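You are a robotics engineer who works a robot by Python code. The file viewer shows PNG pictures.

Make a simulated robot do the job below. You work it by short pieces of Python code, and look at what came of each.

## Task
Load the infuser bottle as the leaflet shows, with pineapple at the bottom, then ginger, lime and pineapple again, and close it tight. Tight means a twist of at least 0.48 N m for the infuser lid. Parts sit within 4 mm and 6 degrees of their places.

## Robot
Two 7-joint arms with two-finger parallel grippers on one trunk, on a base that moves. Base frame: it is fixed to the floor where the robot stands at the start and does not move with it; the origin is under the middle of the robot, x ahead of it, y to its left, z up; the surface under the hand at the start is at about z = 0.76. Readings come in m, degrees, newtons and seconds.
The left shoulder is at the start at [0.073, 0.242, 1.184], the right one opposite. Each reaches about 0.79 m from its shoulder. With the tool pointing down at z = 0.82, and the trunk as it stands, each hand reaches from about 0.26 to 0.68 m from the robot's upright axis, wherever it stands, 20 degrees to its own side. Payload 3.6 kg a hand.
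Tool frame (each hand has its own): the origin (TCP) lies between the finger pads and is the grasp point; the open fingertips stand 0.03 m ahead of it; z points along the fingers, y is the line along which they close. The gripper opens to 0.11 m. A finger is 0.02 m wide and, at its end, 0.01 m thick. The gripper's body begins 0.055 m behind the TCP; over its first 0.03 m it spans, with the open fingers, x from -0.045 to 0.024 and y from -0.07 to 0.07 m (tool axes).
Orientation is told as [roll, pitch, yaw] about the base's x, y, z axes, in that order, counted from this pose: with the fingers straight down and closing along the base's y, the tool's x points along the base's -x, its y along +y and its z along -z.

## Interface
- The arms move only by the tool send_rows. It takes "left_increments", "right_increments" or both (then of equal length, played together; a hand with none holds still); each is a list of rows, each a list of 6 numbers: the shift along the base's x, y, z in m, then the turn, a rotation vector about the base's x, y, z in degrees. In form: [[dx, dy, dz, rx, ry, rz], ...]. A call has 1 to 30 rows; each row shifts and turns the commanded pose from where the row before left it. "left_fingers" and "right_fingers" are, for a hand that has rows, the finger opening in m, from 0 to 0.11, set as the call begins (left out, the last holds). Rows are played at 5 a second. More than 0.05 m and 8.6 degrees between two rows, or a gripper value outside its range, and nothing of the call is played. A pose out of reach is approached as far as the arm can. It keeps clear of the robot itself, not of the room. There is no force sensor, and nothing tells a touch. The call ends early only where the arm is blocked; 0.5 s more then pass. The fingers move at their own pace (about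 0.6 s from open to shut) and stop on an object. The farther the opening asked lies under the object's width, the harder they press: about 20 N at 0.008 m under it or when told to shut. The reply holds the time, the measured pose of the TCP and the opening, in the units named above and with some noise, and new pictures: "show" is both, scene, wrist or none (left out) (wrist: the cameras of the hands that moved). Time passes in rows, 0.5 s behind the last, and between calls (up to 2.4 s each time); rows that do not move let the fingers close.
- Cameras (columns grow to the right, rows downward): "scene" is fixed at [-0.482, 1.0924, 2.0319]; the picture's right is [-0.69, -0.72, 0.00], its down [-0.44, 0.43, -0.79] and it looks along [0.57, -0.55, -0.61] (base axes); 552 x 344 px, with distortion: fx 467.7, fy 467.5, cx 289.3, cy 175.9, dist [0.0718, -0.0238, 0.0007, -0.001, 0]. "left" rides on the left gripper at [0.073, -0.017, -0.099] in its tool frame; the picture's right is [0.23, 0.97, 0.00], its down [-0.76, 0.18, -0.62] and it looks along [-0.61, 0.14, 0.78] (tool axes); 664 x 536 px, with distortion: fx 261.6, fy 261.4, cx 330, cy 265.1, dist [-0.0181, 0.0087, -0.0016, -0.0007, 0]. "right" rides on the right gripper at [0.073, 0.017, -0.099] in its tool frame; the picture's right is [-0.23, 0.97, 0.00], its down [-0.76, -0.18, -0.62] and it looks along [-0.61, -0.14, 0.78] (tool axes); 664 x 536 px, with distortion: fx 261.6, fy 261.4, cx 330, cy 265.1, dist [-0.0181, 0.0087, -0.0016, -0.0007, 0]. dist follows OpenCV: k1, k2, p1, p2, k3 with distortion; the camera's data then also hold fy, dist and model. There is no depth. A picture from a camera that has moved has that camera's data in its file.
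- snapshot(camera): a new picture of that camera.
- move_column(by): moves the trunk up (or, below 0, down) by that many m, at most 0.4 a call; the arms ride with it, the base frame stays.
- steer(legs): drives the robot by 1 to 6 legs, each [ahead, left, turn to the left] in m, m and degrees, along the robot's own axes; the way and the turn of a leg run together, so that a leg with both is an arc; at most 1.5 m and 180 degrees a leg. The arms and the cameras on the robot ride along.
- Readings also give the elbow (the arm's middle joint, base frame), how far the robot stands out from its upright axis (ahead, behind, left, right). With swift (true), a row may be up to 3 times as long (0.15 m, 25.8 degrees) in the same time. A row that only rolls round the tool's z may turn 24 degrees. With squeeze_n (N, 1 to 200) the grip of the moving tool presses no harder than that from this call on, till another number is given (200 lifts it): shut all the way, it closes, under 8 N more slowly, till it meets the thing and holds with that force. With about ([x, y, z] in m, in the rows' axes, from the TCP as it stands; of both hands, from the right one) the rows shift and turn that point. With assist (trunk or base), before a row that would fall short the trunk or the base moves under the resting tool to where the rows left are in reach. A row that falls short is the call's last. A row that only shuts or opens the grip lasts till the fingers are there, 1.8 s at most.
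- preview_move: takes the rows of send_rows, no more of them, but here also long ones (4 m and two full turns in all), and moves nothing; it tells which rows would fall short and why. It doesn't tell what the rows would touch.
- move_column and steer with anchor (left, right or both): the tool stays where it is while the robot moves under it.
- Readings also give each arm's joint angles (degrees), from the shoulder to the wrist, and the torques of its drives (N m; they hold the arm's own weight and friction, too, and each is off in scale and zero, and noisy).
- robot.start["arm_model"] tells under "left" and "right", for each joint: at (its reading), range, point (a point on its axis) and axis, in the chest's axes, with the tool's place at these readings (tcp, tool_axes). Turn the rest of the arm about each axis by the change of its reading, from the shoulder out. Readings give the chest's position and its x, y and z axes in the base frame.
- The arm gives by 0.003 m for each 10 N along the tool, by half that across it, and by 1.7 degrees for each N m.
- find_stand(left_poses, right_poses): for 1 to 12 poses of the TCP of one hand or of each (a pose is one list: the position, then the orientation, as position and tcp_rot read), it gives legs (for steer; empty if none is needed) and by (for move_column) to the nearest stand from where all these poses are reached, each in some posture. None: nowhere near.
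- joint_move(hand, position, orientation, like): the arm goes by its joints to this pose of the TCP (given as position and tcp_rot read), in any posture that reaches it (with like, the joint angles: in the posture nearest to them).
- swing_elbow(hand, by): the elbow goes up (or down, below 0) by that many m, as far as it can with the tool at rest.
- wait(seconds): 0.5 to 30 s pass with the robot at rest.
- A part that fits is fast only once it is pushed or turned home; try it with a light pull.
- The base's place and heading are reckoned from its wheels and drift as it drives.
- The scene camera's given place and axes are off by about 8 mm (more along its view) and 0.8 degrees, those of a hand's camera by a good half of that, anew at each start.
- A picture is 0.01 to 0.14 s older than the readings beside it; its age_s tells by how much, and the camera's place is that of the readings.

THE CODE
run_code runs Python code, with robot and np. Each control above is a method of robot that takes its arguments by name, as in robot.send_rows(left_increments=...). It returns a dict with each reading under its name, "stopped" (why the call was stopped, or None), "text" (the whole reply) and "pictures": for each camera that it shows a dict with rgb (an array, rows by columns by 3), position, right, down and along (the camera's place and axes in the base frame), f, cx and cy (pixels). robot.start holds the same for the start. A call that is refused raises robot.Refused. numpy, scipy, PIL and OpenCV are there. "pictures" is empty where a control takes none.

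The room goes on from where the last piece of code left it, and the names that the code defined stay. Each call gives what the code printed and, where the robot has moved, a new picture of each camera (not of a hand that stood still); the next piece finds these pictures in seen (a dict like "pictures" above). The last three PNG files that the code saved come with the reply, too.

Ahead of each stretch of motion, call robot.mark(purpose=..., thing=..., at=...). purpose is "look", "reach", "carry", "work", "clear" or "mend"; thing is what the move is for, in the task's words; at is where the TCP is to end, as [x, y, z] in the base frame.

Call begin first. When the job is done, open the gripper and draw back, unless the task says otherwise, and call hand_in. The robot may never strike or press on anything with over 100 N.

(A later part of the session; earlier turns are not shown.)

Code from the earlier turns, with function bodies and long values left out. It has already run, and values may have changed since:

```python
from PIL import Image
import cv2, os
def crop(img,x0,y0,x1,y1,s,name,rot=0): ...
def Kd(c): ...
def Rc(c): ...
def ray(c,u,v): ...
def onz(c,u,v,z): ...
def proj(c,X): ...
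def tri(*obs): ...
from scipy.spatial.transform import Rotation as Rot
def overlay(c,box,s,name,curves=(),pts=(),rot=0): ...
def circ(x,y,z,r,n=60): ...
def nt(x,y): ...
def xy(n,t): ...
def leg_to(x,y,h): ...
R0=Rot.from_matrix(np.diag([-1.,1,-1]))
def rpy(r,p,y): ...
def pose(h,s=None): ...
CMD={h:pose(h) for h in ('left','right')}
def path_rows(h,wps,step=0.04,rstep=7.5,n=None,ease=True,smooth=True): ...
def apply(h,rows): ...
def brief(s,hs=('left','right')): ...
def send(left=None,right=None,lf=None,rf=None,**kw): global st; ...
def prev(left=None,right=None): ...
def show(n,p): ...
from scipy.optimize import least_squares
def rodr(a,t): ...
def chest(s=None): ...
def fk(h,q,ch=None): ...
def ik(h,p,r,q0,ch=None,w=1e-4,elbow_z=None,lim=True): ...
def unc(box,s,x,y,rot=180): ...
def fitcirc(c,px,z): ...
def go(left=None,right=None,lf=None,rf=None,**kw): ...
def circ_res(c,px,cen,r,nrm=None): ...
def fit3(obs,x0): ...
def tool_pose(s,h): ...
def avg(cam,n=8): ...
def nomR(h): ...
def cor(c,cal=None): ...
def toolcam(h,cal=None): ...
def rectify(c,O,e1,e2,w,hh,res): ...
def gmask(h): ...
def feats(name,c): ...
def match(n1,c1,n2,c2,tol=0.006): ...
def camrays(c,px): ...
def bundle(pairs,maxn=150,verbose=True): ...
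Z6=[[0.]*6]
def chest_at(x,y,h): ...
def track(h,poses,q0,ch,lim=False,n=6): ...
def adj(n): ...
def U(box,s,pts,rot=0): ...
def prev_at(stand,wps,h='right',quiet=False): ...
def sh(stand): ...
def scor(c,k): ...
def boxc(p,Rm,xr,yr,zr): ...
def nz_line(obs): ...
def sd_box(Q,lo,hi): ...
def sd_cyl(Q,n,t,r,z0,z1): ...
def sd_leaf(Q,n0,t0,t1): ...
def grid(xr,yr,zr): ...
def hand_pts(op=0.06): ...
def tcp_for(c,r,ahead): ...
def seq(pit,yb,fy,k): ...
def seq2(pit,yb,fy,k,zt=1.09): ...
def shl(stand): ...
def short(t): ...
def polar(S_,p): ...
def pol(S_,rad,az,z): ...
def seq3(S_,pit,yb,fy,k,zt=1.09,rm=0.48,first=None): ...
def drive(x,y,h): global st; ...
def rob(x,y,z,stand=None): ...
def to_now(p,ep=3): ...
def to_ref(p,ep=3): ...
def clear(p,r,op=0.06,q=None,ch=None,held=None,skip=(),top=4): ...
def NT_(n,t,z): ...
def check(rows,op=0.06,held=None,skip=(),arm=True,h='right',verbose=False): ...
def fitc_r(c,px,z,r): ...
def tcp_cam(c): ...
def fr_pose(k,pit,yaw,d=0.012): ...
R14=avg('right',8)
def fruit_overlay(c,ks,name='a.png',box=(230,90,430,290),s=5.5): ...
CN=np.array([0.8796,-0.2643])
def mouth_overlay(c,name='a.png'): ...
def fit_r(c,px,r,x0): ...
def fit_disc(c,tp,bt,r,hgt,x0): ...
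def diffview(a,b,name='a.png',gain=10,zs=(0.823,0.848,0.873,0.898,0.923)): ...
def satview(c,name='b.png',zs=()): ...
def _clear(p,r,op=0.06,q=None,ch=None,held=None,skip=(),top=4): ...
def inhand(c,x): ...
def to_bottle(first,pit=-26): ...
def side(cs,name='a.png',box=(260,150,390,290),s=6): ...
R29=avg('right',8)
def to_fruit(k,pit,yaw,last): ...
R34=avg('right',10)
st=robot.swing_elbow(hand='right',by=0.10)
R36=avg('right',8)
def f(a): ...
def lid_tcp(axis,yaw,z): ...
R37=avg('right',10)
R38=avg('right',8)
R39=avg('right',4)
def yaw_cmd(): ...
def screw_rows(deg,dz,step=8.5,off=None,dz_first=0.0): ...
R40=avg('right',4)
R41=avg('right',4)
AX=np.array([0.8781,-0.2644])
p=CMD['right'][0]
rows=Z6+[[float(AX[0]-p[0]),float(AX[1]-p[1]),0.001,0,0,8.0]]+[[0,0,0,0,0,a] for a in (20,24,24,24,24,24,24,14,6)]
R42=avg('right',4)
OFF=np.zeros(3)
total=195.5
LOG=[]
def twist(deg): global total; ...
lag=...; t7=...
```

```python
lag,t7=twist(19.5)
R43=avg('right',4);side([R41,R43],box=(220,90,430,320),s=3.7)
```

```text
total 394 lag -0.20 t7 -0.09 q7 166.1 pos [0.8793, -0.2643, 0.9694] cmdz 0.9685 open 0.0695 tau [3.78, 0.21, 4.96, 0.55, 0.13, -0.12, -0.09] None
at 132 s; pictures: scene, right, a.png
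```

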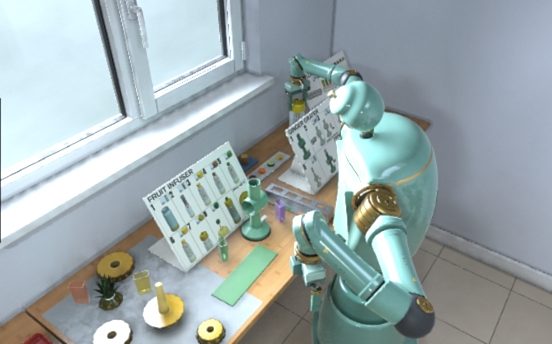

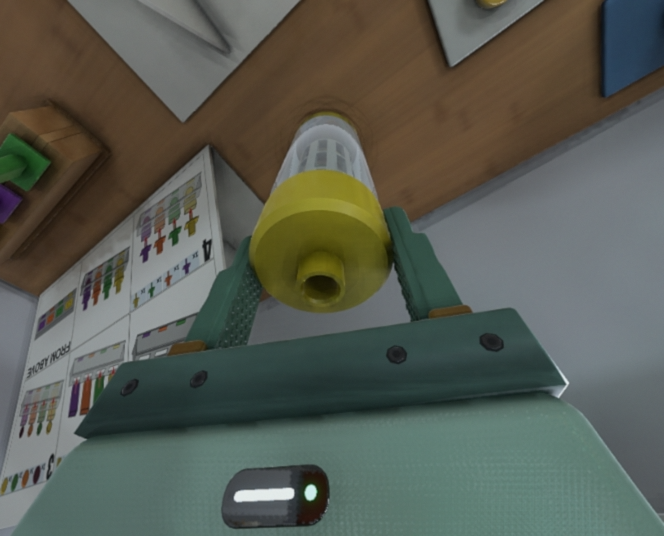

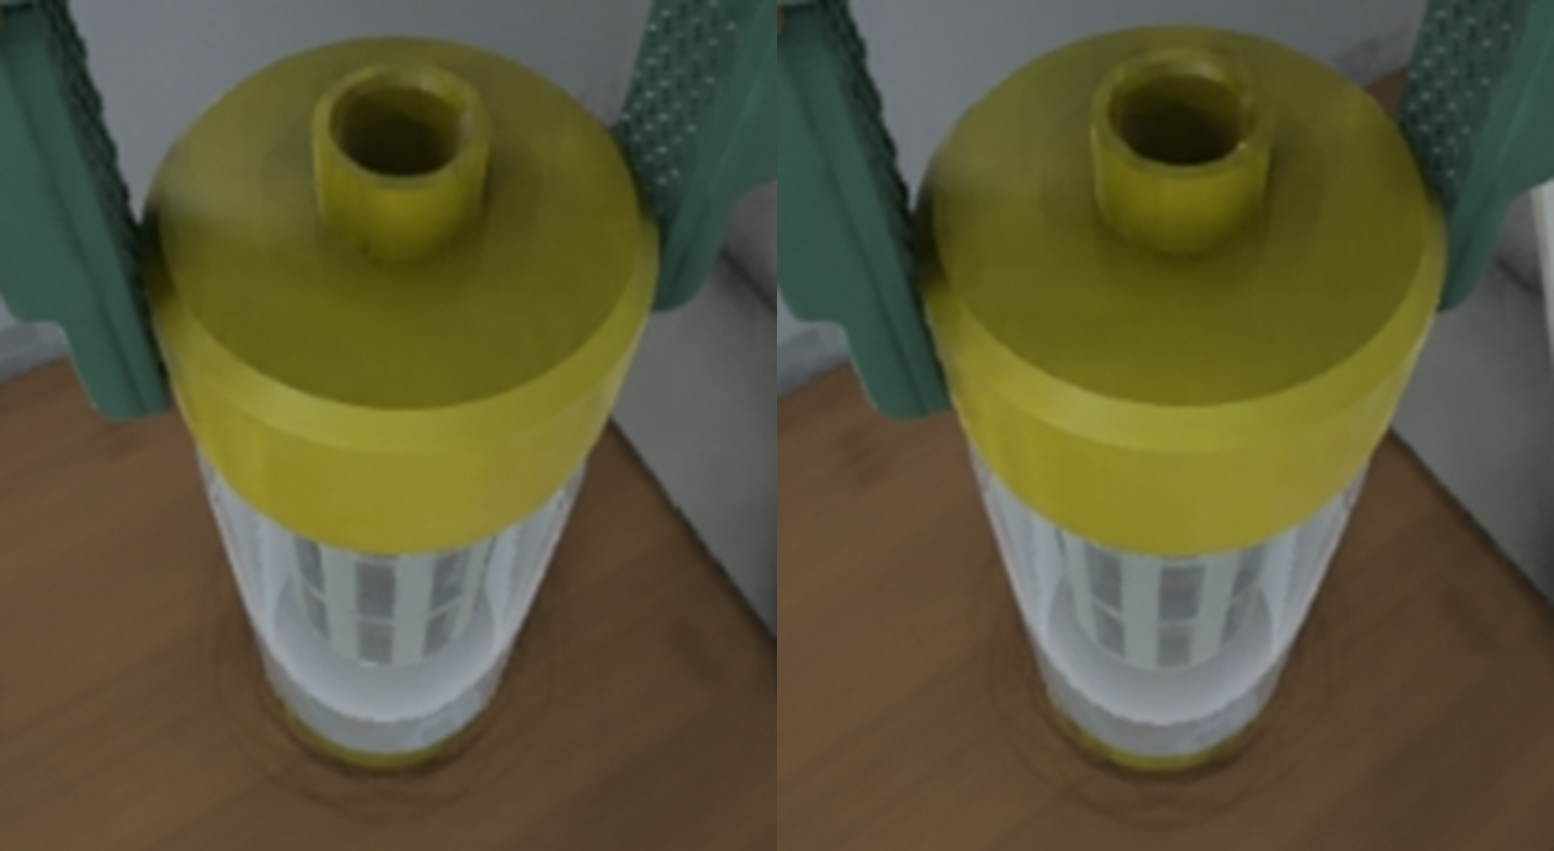

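```python
go(right=Z6+[[0,0,0,0,0,a] for a in (12,22,24,24,24,24,24,24,14,6)],rf=0.092)
send(right=Z6,rf=0.0)
CMD0=CMD['right'][0].copy()
lag,t7=twist(25.5)
while t7<0.15 and lag<0.6 and st['right_joint angles'][6]<140 and not st['stopped']:
    lag,t7=twist(25.5)
```

```text
every row is in reach
t 135.3 stopped: None
right [0.8793, -0.265, 0.9672] [-0.1, -0.1, -171.4] open 0.0915 | cmd [ 0.8783 -0.2658  0.9685] [   0.     0.  -171.5]
   q [88.1, 99.0, -84.6, 61.6, -118.3, 103.8, -31.2] tau [5.24, 4.09, 5.58, 0.66, 0.27, -0.18, -0.1] elbow [0.5912, -0.2892, 1.177]
t 136.3 stopped: None
right [0.878, -0.264, 0.9674] [0.1, -0.1, -171.7] open 0.07 | cmd [ 0.8783 -0.2658  0.9685] [   0.     0.  -171.5]
   q [88.0, 99.1, -84.4, 61.9, -118.4, 103.8, -30.6] tau [4.34, 3.75, 5.41, 0.53, 0.3, -0.07, -0.13] elbow [0.5899, -0.2878, 1.1787]
total 419 lag -0.10 t7 -0.09 q7 -5.2 pos [0.8776, -0.2637, 0.9672] cmdz 0.9682 open 0.07 tau [4.47, 3.83, 5.4, 0.21, 0.28, -0.11, -0.09] None
total 444 lag -0.20 t7 -0.01 q7 20.3 pos [0.8775, -0.2638, 0.9671] cmdz 0.9679 open 0.07 tau [4.55, 3.78, 5.71, 0.34, 0.1, -0.1, -0.01] None
total 470 lag -0.20 t7 -0.06 q7 46.0 pos [0.8791, -0.263, 0.9669] cmdz 0.9676 open 0.07 tau [4.01, 3.04, 5.45, 0.09, 0.15, 0.03, -0.06] None
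total 496 lag -0.40 t7 0.01 q7 71.4 pos [0.8779, -0.2655, 0.9669] cmdz 0.9673 open 0.07 tau [3.89, 4.22, 4.96, 0.66, 0.04, -0.1, 0.01] None
total 521 lag -0.20 t7 -0.03 q7 96.4 pos [0.8781, -0.2634, 0.9666] cmdz 0.9669 open 0.07 tau [4.66, 3.62, 4.75, -0.1, 0.16, -0.58, -0.03] None
total 546 lag -0.50 t7 0.01 q7 122.3 pos [0.8794, -0.2641, 0.967] cmdz 0.9666 open 0.07 tau [3.85, 3.14, 4.82, -0.23, 0.04, -0.26, 0.01] None
total 572 lag -0.20 t7 -0.07 q7 147.6 pos [0.8796, -0.2646, 0.9669] cmdz 0.9663 open 0.07 tau [3.55, 3.91, 4.82, 0.89, 0.23, -0.24, -0.07] None
at 143 s; pictures: scene, right
```

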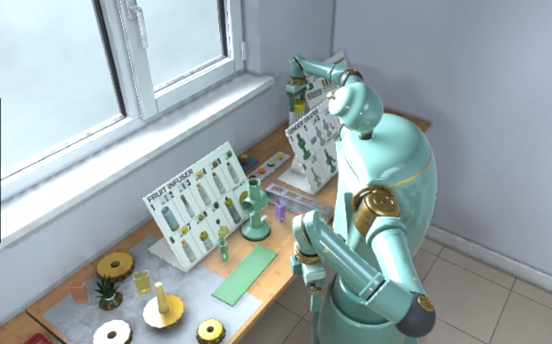

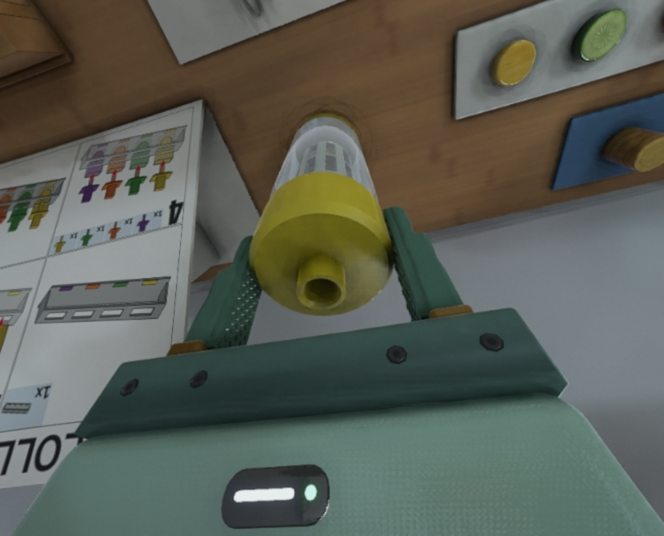

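```python
R44=avg('right',8)
def edgefit(c,a0,model,iters=4,half=3.0):
    """model(a)-> list of (centre, radius, angle range in the camera's frame); fits to the strongest colour edges"""
    img=cv2.GaussianBlur(cv2.cvtColor(c['rgb'],cv2.COLOR_RGB2LAB).astype(np.float32),(0,0),0.6); a=np.array(a0,float)
    for it in range(iters):
        obs=[]
        for cen,r,angs in model(a):
            X=np.array(cen)+r*np.c_[np.cos(angs),np.sin(angs),0*angs]; X2=np.array(cen)+(r+0.001)*np.c_[np.cos(angs),np.sin(angs),0*angs]
            p=proj(c,X); t=proj(c,np.array(cen)+r*np.c_[np.cos(angs+0.01),np.sin(angs+0.01),0*angs])-p; n_=np.c_[t[:,1],-t[:,0]];n_/=np.linalg.norm(n_,axis=1)[:,None]
            ss=np.arange(-half,half+0.01,0.1); Q=p[:,None]+ss[None,:,None]*n_[:,None]
            v=cv2.remap(img,Q[...,0].astype(np.float32),Q[...,1].astype(np.float32),cv2.INTER_CUBIC)
            g=np.linalg.norm(v[:,6:]-v[:,:-6],axis=2); k=g.argmax(1); obs.append(p+ss[k+3][:,None]*n_)
        s=least_squares(lambda a:np.concatenate([circ_res(c,o,cen,r) for o,(cen,r,_) in zip(obs,model(a))]),a,x_scale=1e-3,diff_step=None,loss='soft_l1',f_scale=0.3); a=s.x
    return a,float(np.sqrt(np.mean(s.fun**2)))
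def lid_in_tool(c,a0=(-0.002,0,0.004)):
    t=toolcam('right');t['rgb']=c['rgb']
    far=np.radians(np.linspace(140,235,25));near=np.radians(np.linspace(-35,65,25))
    return edgefit(t,a0,lambda a:[([a[0],a[1],a[2]],0.0317,far),([a[0],a[1],a[2]+0.037],0.0349,near)],half=4)
for nm,c_,zs in [('36',R36,0.8015),('38',R38,0.9748),('39',R39,0.9752),('40',R40,0.9748),('41',R41,0.9724),('42',R42,0.9702),('43',R43,0.9688),('44',R44,0.9668)]:
    a,e=lid_in_tool(c_,(-0.002,0,0.004) if nm<'42' else (-0.001,0,0.001)); print(nm,a,round(e,2),'lid top z',round(zs-a[2],4),'cam z',round(tcp_cam(c_)[0][2]-a[2],4))
S6=avg('scene',10);crop(S6['rgb'],275,80,325,140,14,'b.png')
side([R43,R44],box=(220,90,430,320),s=3.7)
```

```text
36 [-0.0012 -0.0001  0.0041] 0.84 lid top z 0.7974 cam z 0.797
38 [-0.0009  0.0001  0.0039] 0.67 lid top z 0.9709 cam z 0.971
39 [-0.001   0.0001  0.0042] 0.66 lid top z 0.971 cam z 0.9709
40 [-0.0007  0.0002  0.0035] 1.06 lid top z 0.9713 cam z 0.9706
41 [-0.0009 -0.      0.0039] 0.68 lid top z 0.9685 cam z 0.9678
42 [0.     0.0022 0.0012] 0.69 lid top z 0.969 cam z 0.9689
43 [0.0005 0.     0.0004] 0.88 lid top z 0.9684 cam z 0.9681
44 [-0.0002  0.0002 -0.0009] 0.77 lid top z 0.9677 cam z 0.9657
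at 143 s; pictures: b.png, a.png
```

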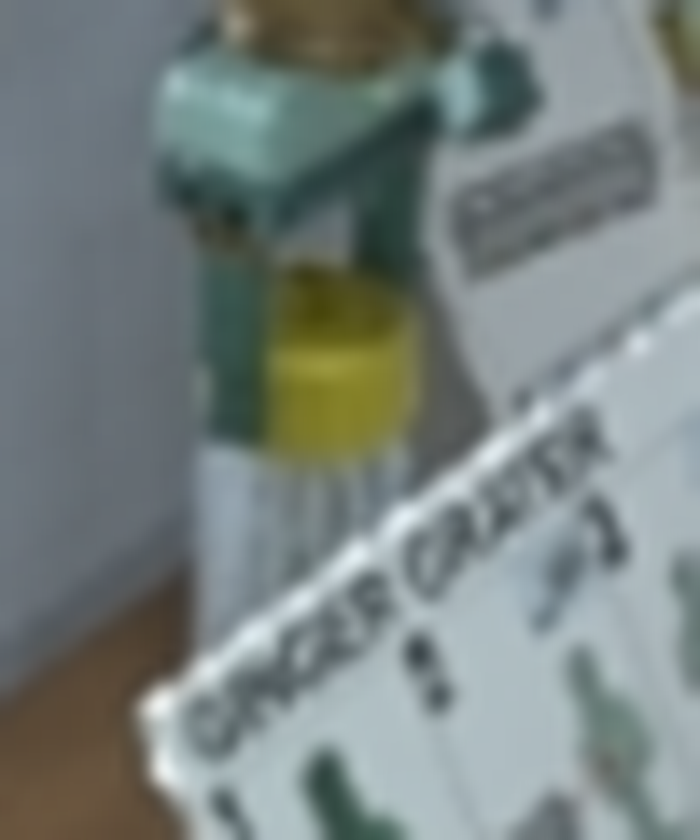

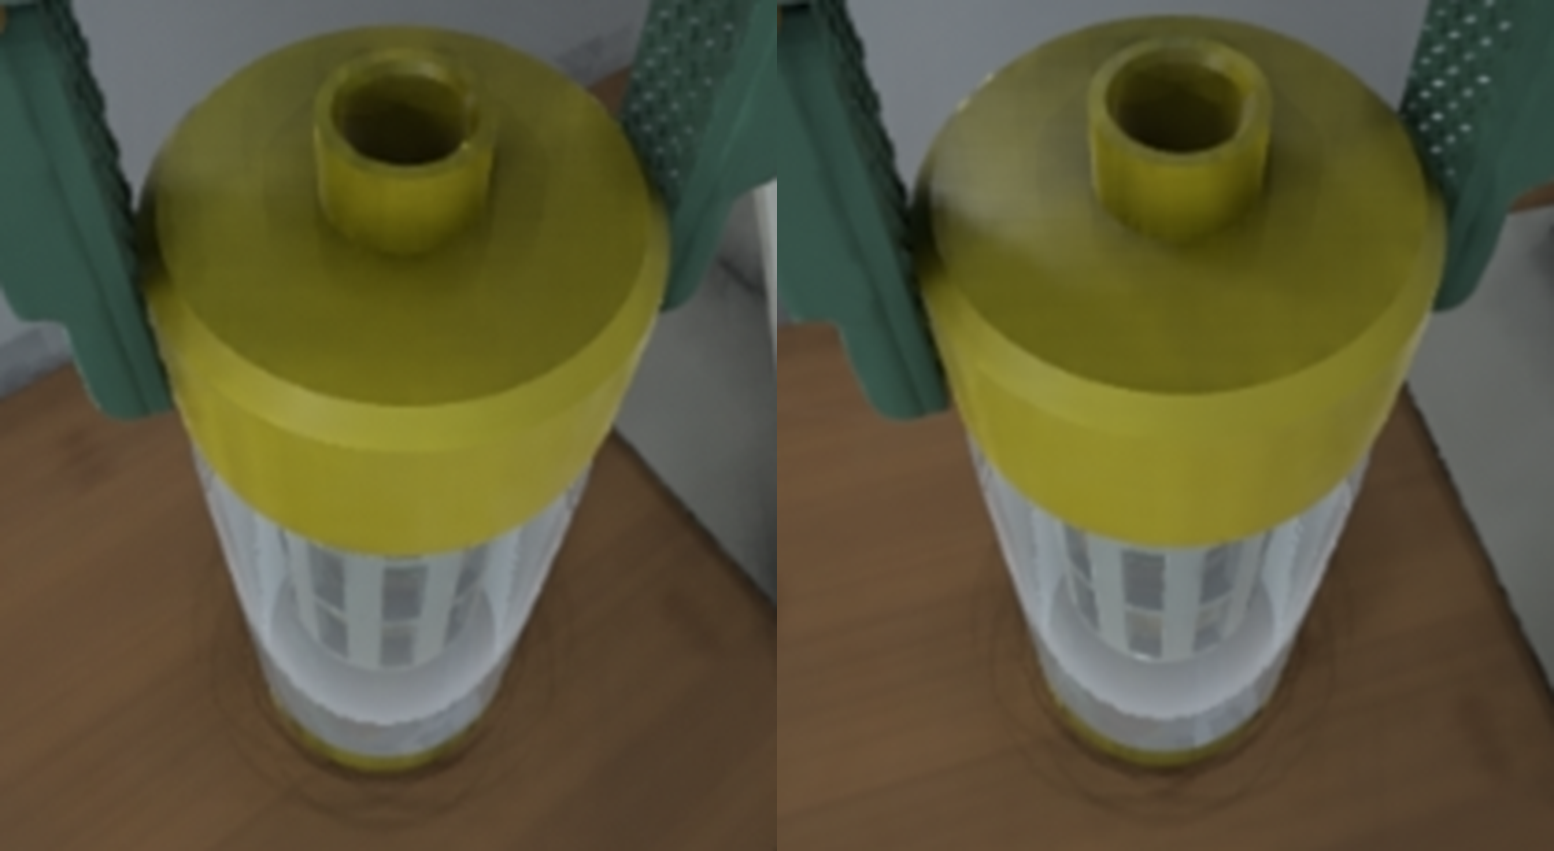

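```python
def unwrap(c,axis,span=55):
    cc=cor(c); az0=np.degrees(np.arctan2(*(cc['position'][:2]-axis)[::-1]))
    az=np.radians(np.arange(az0-span,az0+span,0.5)); zs=np.linspace(0.875,0.825,60)
    X=np.array([[axis[0]+0.0245*np.cos(a),axis[1]+0.0245*np.sin(a),z] for z in zs for a in az]); p=proj(cc,X).reshape(len(zs),len(az),2).astype(np.float32)
    im=cv2.remap(c['rgb'],p[...,0],p[...,1],cv2.INTER_CUBIC); return np.degrees(az),im
rowsim=[]
for nm,c_ in [('14',R14),('29',R29),('34',R34),('37',R37),('39',R39),('40',R40),('41',R41),('42',R42),('43',R43),('44',R44)]:
    if nm in ('39','40','41','42','43','44'):
        a,e=lid_in_tool(c_,(-0.001,0,0.002)); p,e_=tcp_cam(c_); axis=(p+(rpy(*e_)*R0).apply([a[0],a[1],0.12]))[:2]
    else: axis=CN
    az,im=unwrap(c_,axis); g=im.mean(2); g=g.mean(0); g=g-cv2.GaussianBlur(g[None],(0,0),25)[0]
    from scipy.signal import find_peaks
    gs=cv2.GaussianBlur(g[None],(0,0),6)[0]; k,_=find_peaks(-gs,distance=40)
    print(nm,'cam az',round(az.mean()%360),'slots',(az[k]%360).round(0),'mod30',(az[k]%30).round(0),'mod36',(az[k]%36).round(0))
    rowsim.append(cv2.normalize(im,None,0,255,cv2.NORM_MINMAX))
Image.fromarray(np.vstack([r[:,:219] for r in rowsim])).resize((660,1200)).save('a.png')
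```

```text
14 cam az 97 slots [ 66.  99. 132.] mod30 [ 6.  9. 12.] mod36 [30. 27. 24.]
29 cam az 134 slots [100. 133. 164.] mod30 [10. 13. 14.] mod36 [28. 25. 20.]
34 cam az 121 slots [ 99. 132. 163.] mod30 [ 9. 12. 13.] mod36 [27. 24. 19.]
37 cam az 357 slots [318. 351.  24.] mod30 [18. 21. 24.] mod36 [30. 27. 24.]
39 cam az 357 slots [316. 349.  21.] mod30 [16. 19. 21.] mod36 [28. 25. 21.]
40 cam az 288 slots [237. 271. 303. 335.] mod30 [27.  1.  3.  5.] mod36 [21. 19. 15. 11.]
41 cam az 160 slots [126. 159. 190.] mod30 [ 6.  9. 10.] mod36 [18. 15. 10.]
42 cam az 355 slots [305. 338.   9.  42.] mod30 [ 5.  8.  9. 12.] mod36 [17. 14.  9.  6.]
43 cam az 154 slots [128. 161. 193.] mod30 [ 8. 11. 13.] mod36 [20. 17. 13.]
44 cam az 174 slots [135. 167. 198.] mod30 [15. 17. 18.] mod36 [27. 23. 18.]
at 143 s; pictures: a.png
```

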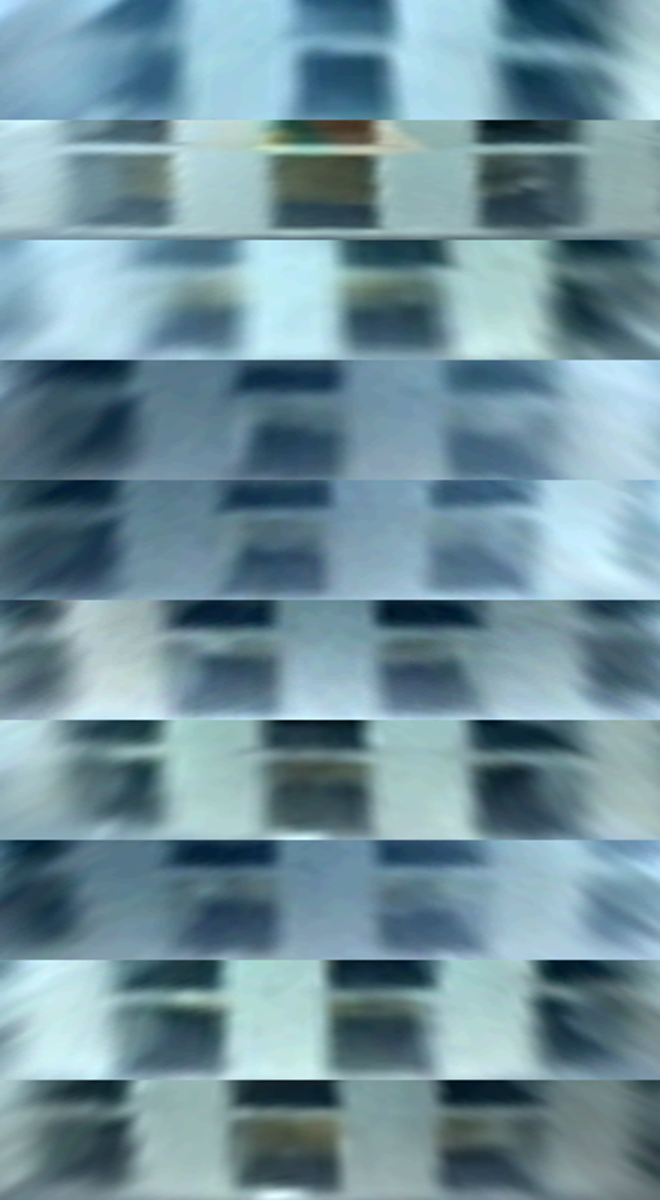

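```python
go(right=[[0,0,0.0045,0,0,0]])
R45=avg('right',4);print(tcp_cam(R45));print(lid_in_tool(R45,(-0.001,0,-0.001)))
```

```text
every row is in reach
t 143.6 stopped: None
right [0.879, -0.2635, 0.9684] [0.0, 0.1, 9.5] open 0.07 | cmd [ 0.8783 -0.2658  0.9708] [ 0.  0. 10.]
   q [87.7, 99.2, -83.4, 61.8, -119.0, 104.6, 147.5] tau [5.44, 3.72, 6.19, 0.48, 0.27, -0.24, -0.13] elbow [0.5902, -0.2864, 1.1763]
(array([ 0.8793, -0.2655,  0.9674]), array([-0.0878,  0.0424,  9.6416]))
(array([-0.0004,  0.0002, -0.0008]), 0.757329717506735)
at 144 s; pictures: scene
```

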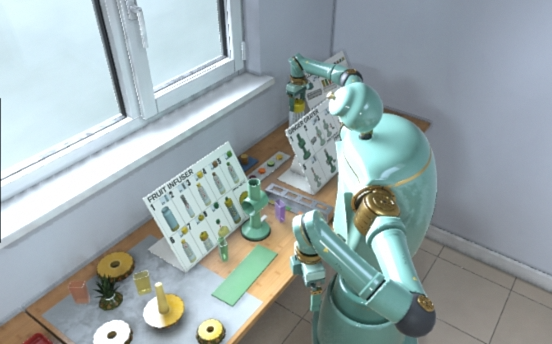

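```python
go(right=[[0,0,0.004,0,0,0]])
R46=avg('right',6);print(tcp_cam(R46));print(lid_in_tool(R46,(-0.001,0,-0.001)))
side([R44,R46],box=(150,0,520,320),s=2.1)
```

```text
every row is in reach
t 144.2 stopped: None
right [0.8775, -0.2651, 0.9728] [-0.1, 0.0, 9.8] open 0.07 | cmd [ 0.8783 -0.2658  0.9748] [ 0.  0. 10.]
   q [87.6, 99.4, -82.4, 62.0, -119.8, 105.7, 147.0] tau [4.87, 3.34, 6.71, 0.26, 0.1, -0.03, -0.15] elbow [0.59, -0.288, 1.1744]
(array([ 0.8785, -0.2655,  0.9718]), array([0.0199, 0.043 , 9.7902]))
(array([-0.0004,  0.0002, -0.0008]), 0.7451806420374312)
at 144 s; pictures: scene, right, a.png
```

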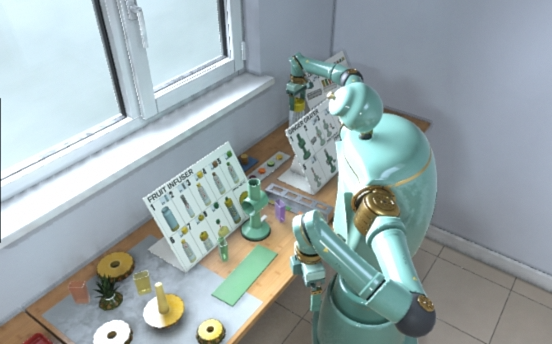

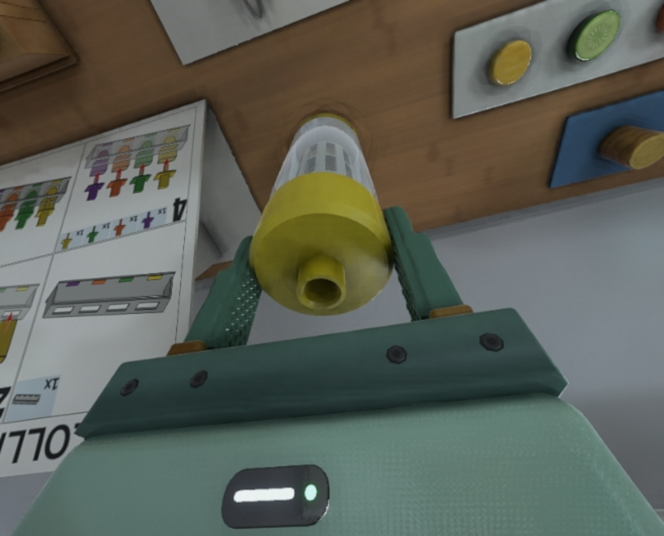

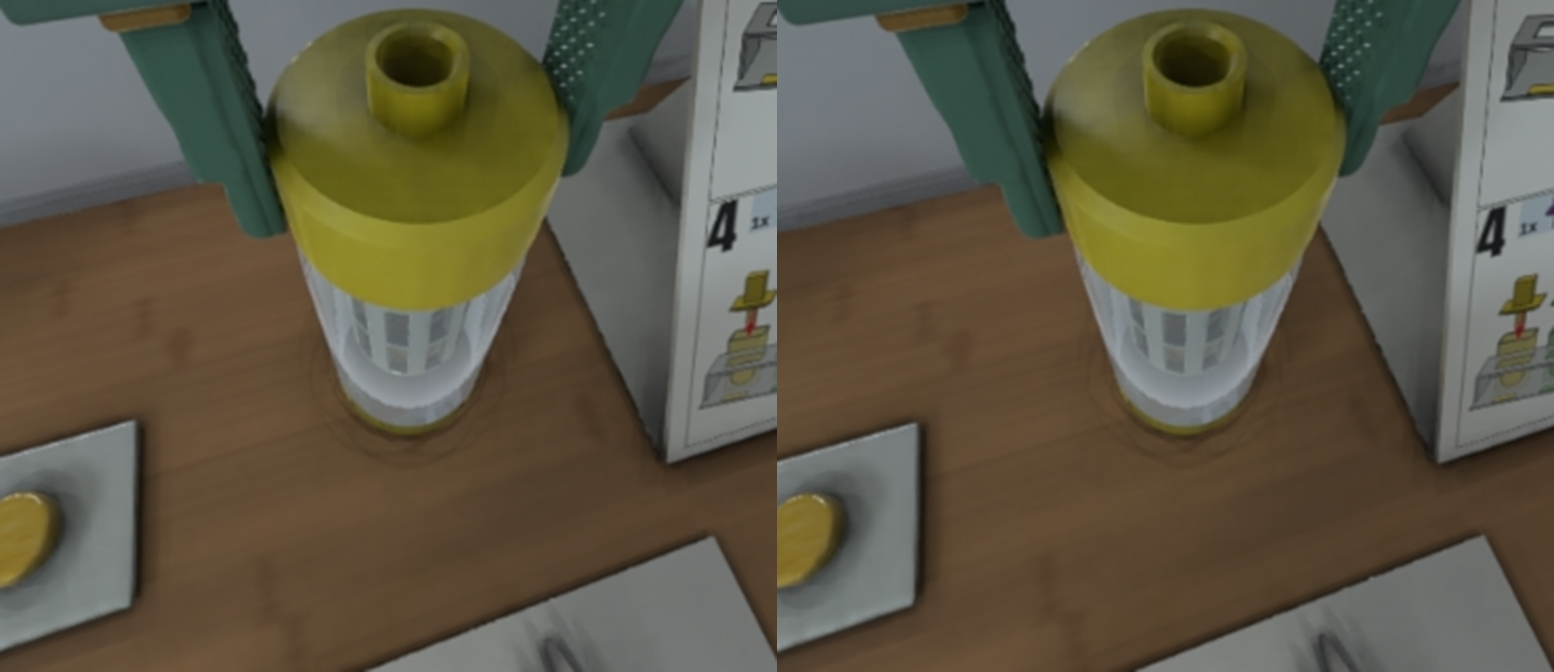

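```python
box=(270,95,385,210)
side([R44,R46],box=box,s=6.8)
d=R46['rgb'].astype(float)-R44['rgb'].astype(float)
crop(np.clip(128+6*d,0,255).astype(np.uint8),230,70,420,260,5,'b.png',180)
S7=avg('scene',10)
im=Image.new('RGB',(1400,840))
for i,s_ in enumerate((S6,S7)): im.paste(Image.fromarray(s_['rgb'][80:140,275:325]).resize((700,840),Image.BICUBIC),(700*i,0))
im.save('c.png')
```

```text
at 144 s; pictures: a.png, b.png, c.png
```

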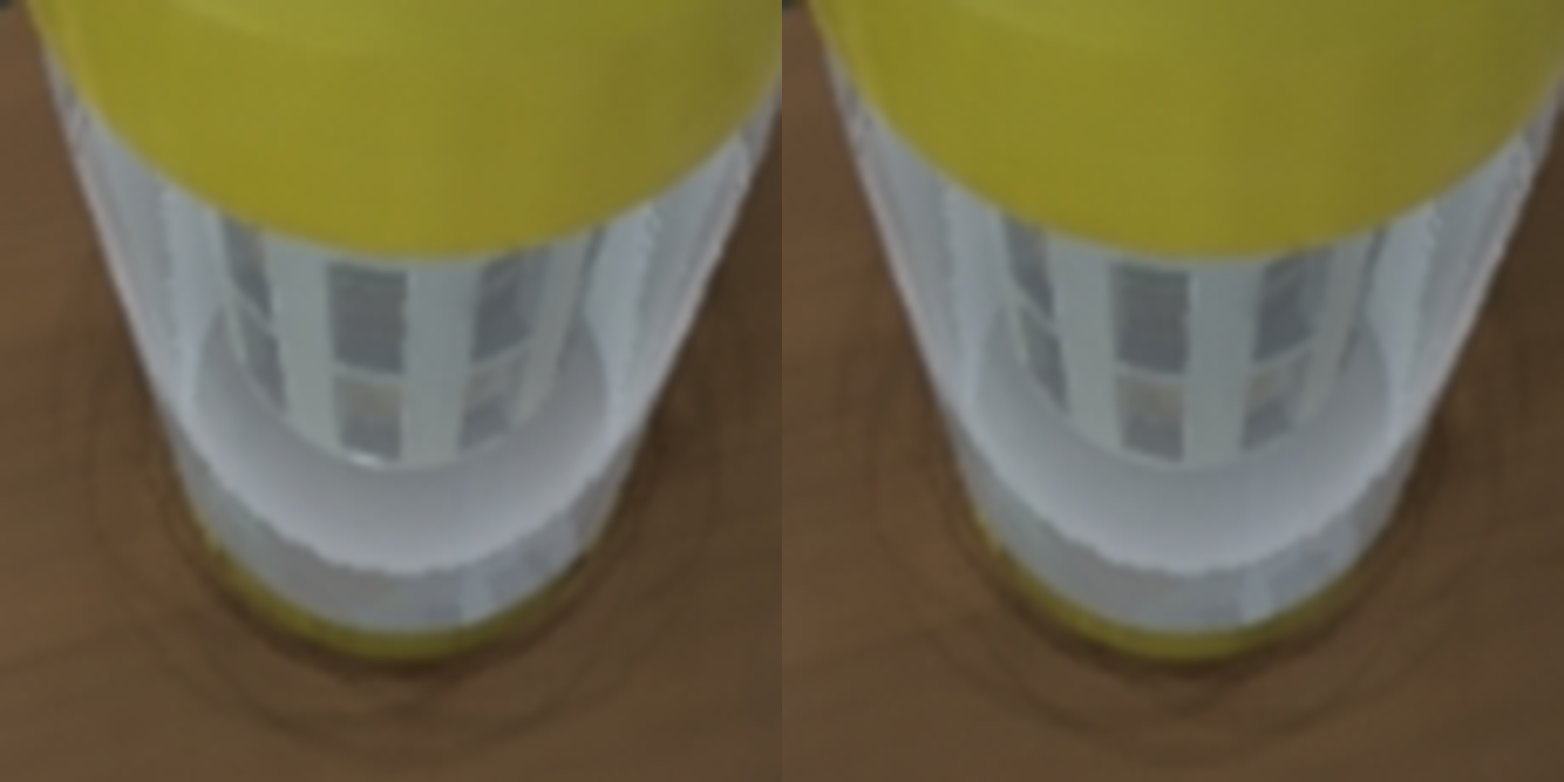

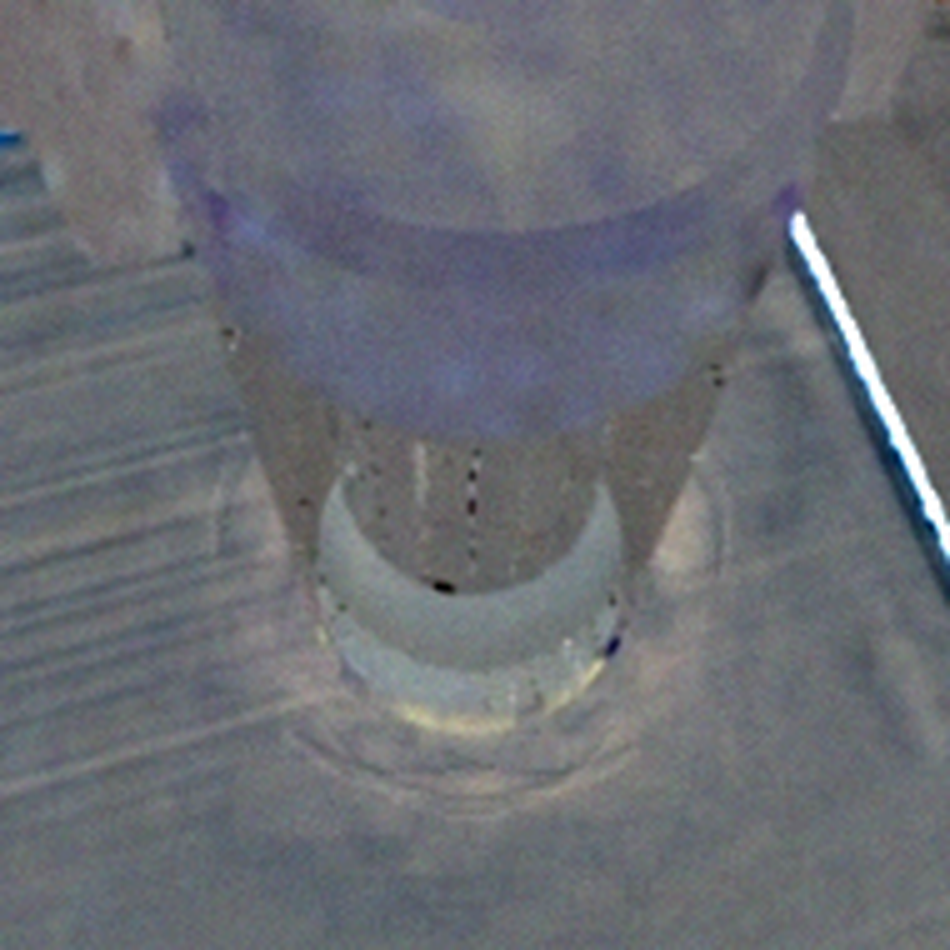

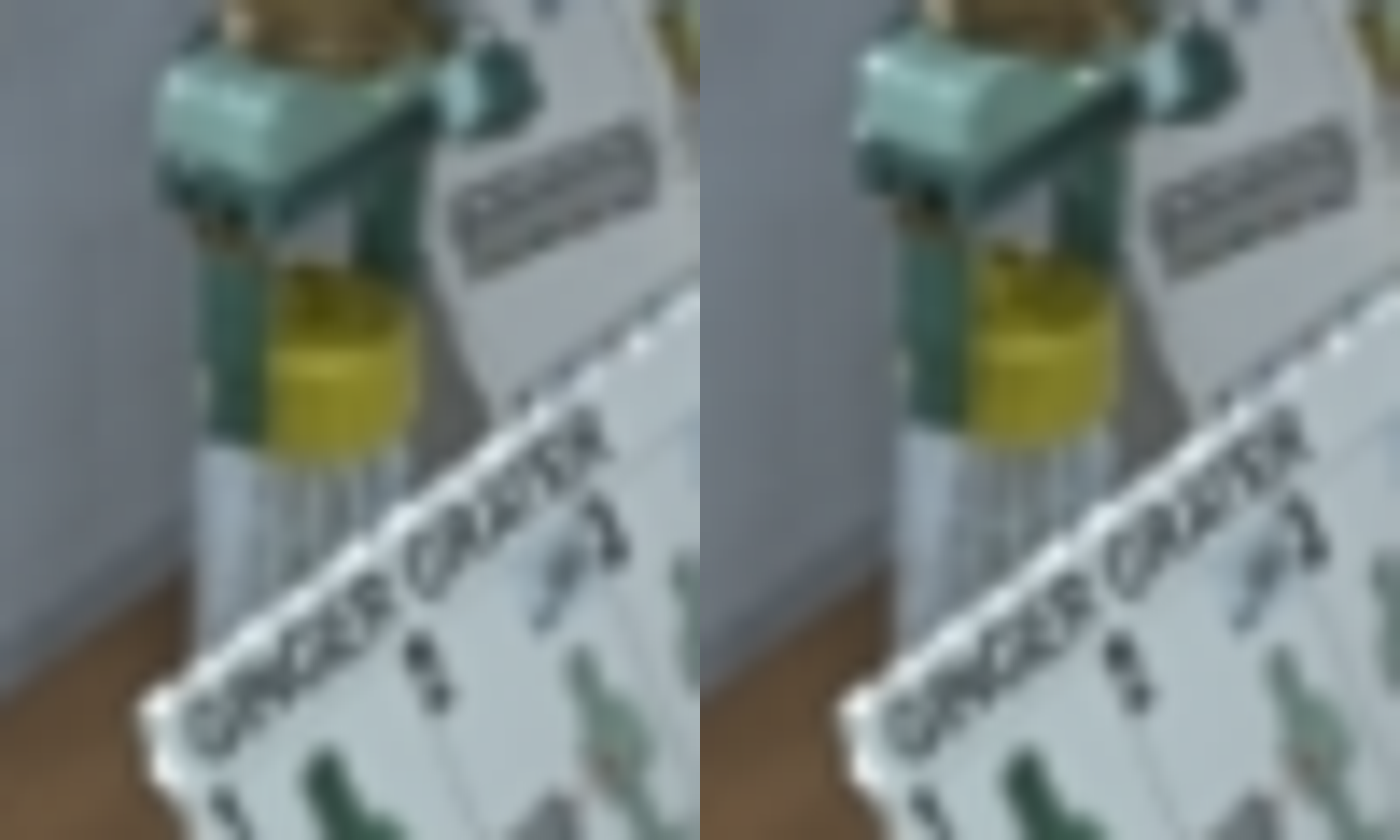

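```python
def jac(q):
    q=np.array(q,float); p0,R0_,_=fk('right',q); J=np.zeros((6,7))
    for i in range(7):
        d=q.copy(); d[i]+=0.01; p1,R1_,_=fk('right',d); J[:3,i]=(p1-p0)/np.radians(0.01); J[3:,i]=Rot.from_matrix(R1_@R0_.T).as_rotvec()/np.radians(0.01)
    return J
def wrench(q,dtau):
    J=jac(q); sg=np.array([.4,.4,.35,.3,.12,.12,.05]); A=J.T/sg[:,None]; pr=np.diag(1/np.array([8,8,40,0.6,0.6,1.5]))
    return np.linalg.lstsq(np.r_[A,pr],np.r_[np.array(dtau)/sg,np.zeros(6)],rcond=None)[0]
print('earlier 8 mm push',wrench([115.8,97.4,-108.2,59.6,-125.8,107.2,-35.9],np.array([1.48,-4.28,1.16,1.83,1.13,0.12,-0.13])-[5.72,-6.61,5.77,1.3,0.14,-0.14,-0.04]))
robot.mark(purpose='mend',thing='infuser lid',at=[0.878,-0.265,0.968])
go(right=[[0,0,-0.004,0,0,0],[0,0,-0.0035,0,0,0]])
go(right=Z6+[[0,0,0.0005,0,0,8]]+[[0,0,0,0,0,a] for a in (18,22,24,24,24,24,22,14,6.5)],rf=0.092)
T_FREE=np.array(st['right_joint torques'])
R47=avg('right',6);print(tcp_cam(R47));print(lid_in_tool(R47,(-0.001,0,0.0)))
side([R42,R47],box=(220,90,430,320),s=3.7)
```

```text
earlier 8 mm push [ -0.1927   1.8534 -21.4765   0.5477   0.0082   0.08  ]
every row is in reach
t 144.9 stopped: None
right [0.8798, -0.2641, 0.9661] [-0.1, -0.1, 9.7] open 0.07 | cmd [ 0.8783 -0.2658  0.9673] [ 0.  0. 10.]
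   q [87.4, 99.2, -83.6, 61.9, -118.5, 104.0, 147.9] tau [4.9, 4.49, 6.01, 0.83, 0.19, -0.13, -0.11] elbow [0.5905, -0.2866, 1.1723]
every row is in reach
t 147.7 stopped: None
right [0.8788, -0.2654, 0.9675] [0.0, -0.1, -163.6] open 0.092 | cmd [ 0.8783 -0.2658  0.9678] [   0.     0.  -163.5]
   q [70.8, 100.1, -71.6, 62.1, -112.1, 100.6, -37.8] tau [4.8, 8.95, 5.78, -0.45, 0.13, -0.03, -0.1] elbow [0.5904, -0.2814, 1.1832]
(array([ 0.8787, -0.2651,  0.9663]), array([   0.0479,   -0.0562, -163.6194]))
(array([ 0.0017,  0.    , -0.0005]), 0.7435360346639535)
at 148 s; pictures: scene, right, a.png
```

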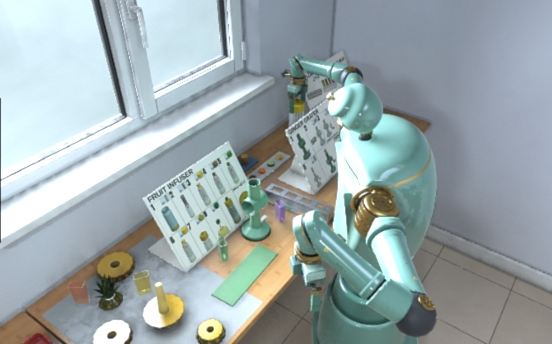

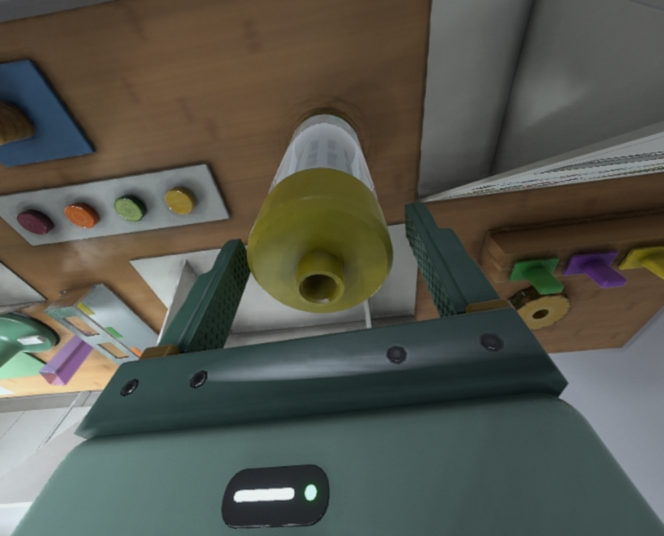

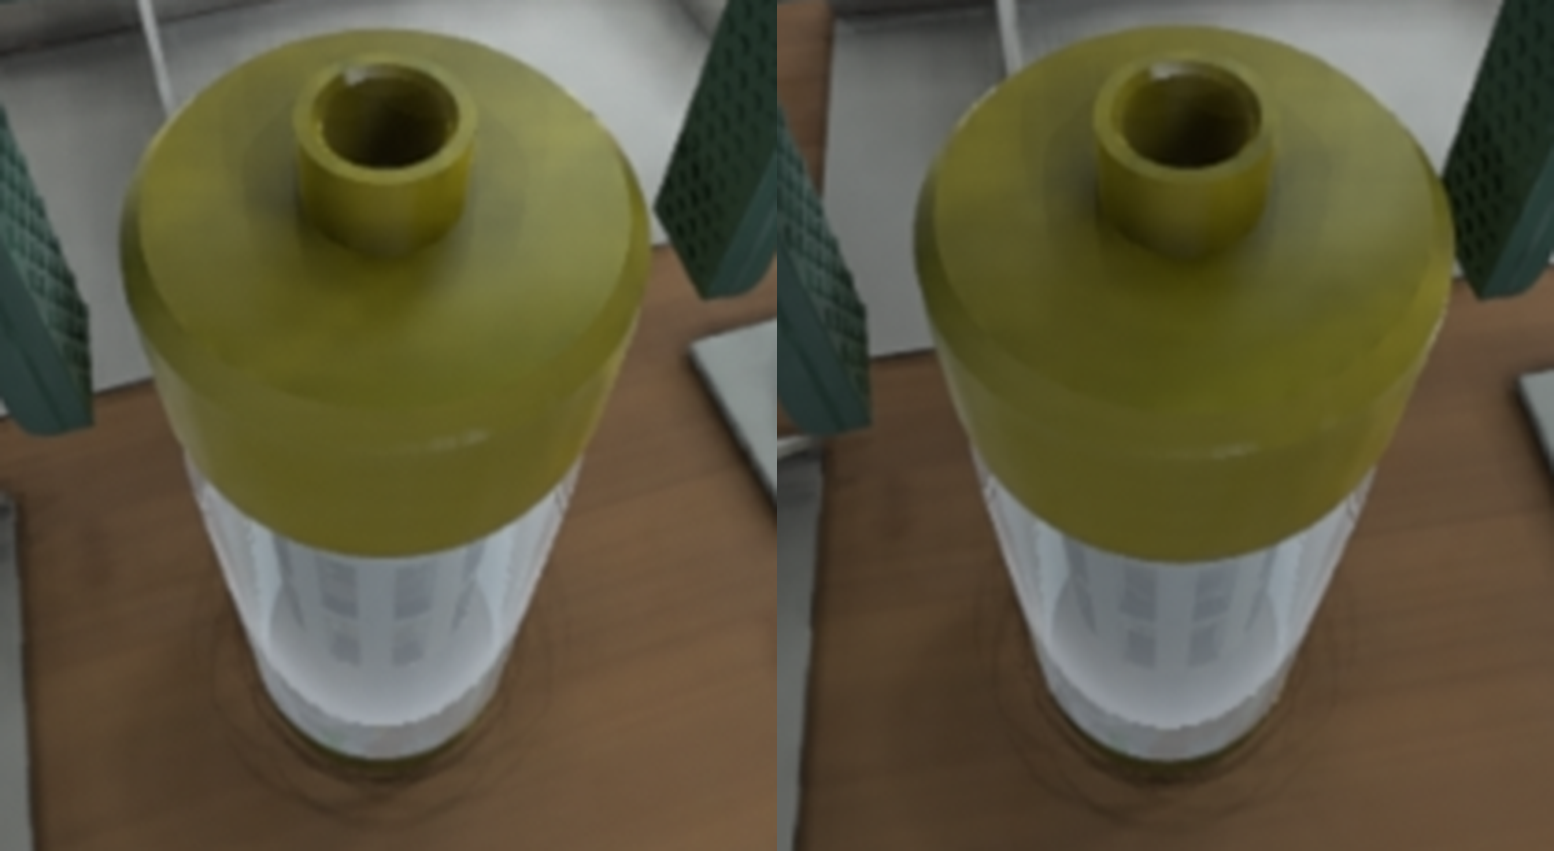

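```python
import inspect
print(CMD['right'][0], yaw_cmd() if callable(yaw_cmd) else yaw_cmd, OFF)
print(st['text'])
from PIL import Image
c=robot.snapshot(camera='right')
print(c.keys())
```

```text
[ 0.8783 -0.2658  0.9678] -163.49999999999997 [0. 0. 0.]
clock: 147.7
left_position: [0.0276, 0.5116, 1.08]
left_tcp_rot: [0.0, 0.5, 61.7]
left_opening: 0.1102
left_joint angles: [111.1, 101.2, -74.1, 138.5, 165.0, -141.5, 109.7]
left_joint torques: [4.38, -2.24, 4.65, -2.5, -0.06, 0.09, -0.04]
left_elbow: [-0.2338, 0.455, 1.1666]
right_position: [0.8788, -0.2654, 0.9675]
right_tcp_rot: [0.0, -0.1, -163.6]
right_opening: 0.092
right_joint angles: [70.8, 100.1, -71.6, 62.1, -112.1, 100.6, -37.8]
right_joint torques: [4.8, 8.95, 5.78, -0.45, 0.13, -0.03, -0.1]
right_elbow: [0.5904, -0.2814, 1.1832]
right joints allow a turn about the tool's z of: [210.0, -130.0]
trunk travel left (down, up): [-0.283, 0.48]
robot x, y, heading: [0.1411, 0.0449, 47.6]
stands out: [0.348, 0.304, 0.621, 0.83]
chest position: [0.1837, 0.0886, 1.1662]
chest axes: [[0.6663, 0.7269, -0.1661], [-0.7372, 0.6757, 0.0001], [0.1123, 0.1224, 0.9861]]
dict_keys(['stopped', 'text', 'taken', 'pictures'])
at 148 s; pictures: none, as the robot has not moved
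```

```python
cr=avg('right',3); cs=avg('scene',3)
Image.fromarray(cr['rgb'][::-1,::-1].astype(np.uint8)).resize((1328,1072),Image.LANCZOS).save('r.png')
Image.fromarray(cs['rgb'].astype(np.uint8)).resize((1380,860),Image.LANCZOS).save('s.png')
print(LOG, total)
print(robot.start['arm_model']['right'])
```

```text
[(246.5, np.float64(-0.10000000000002274), -0.06), (272.0, np.float64(-0.5), -0.07), (297.5, np.float64(-0.30000000000001137), 0.0), (323.0, np.float64(-0.30000000000001137), 0.0), (348.5, np.float64(-0.4000000000000341), -0.09), (374.0, np.float64(0.0), -0.01), (393.5, np.float64(-0.20000000000004547), -0.09), (419.0, np.float64(-0.09999999999999432), -0.09), (444.5, np.float64(-0.20000000000001705), -0.01), (470.0, np.float64(-0.19999999999998863), -0.06), (495.5, np.float64(-0.4000000000000341), 0.01), (521.0, np.float64(-0.20000000000001705), -0.03), (546.5, np.float64(-0.5000000000000284), 0.01), (572.0, np.float64(-0.19999999999998863), -0.07)] 572.0
{'at': [120.5, 30.4, -97.39, 115.16, -103.52, 103.5, -129.6], 'range': [[-66.0, 170.0], [-23.0, 147.0], [-147.0, 147.0], [2.0, 144.0], [-164.0, 164.0], [-164.0, 164.0], [-172.0, 172.0]], 'point': [[0.0194, -0.1738, 0.0002], [0.0194, -0.2418, 0.0002], [0.0889, -0.2892, 0.0412], [0.2657, -0.3748, 0.1411], [0.3039, -0.2863, 0.1493], [0.3302, -0.0926, 0.1384], [0.3383, -0.0926, 0.084]], 'axis': [[0.0, -1.0, -0.0001], [0.508, 0.0001, -0.8614], [0.7429, -0.5061, 0.4381], [-0.4477, 0.1108, 0.8873], [0.1345, 0.9893, -0.0557], [-0.5863, 0.5519, -0.593], [0.1474, 0.0001, -0.9891]], 'slides': [False, False, False, False, False, False, False], 'tcp': [0.3582, -0.0926, -0.0496], 'tool_axes': [[-0.9891, -0.0002, -0.1474], [-0.0002, 1.0, 0.0001], [0.1474, 0.0001, -0.9891]]}
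at 148 s; pictures: r.png, s.png
```

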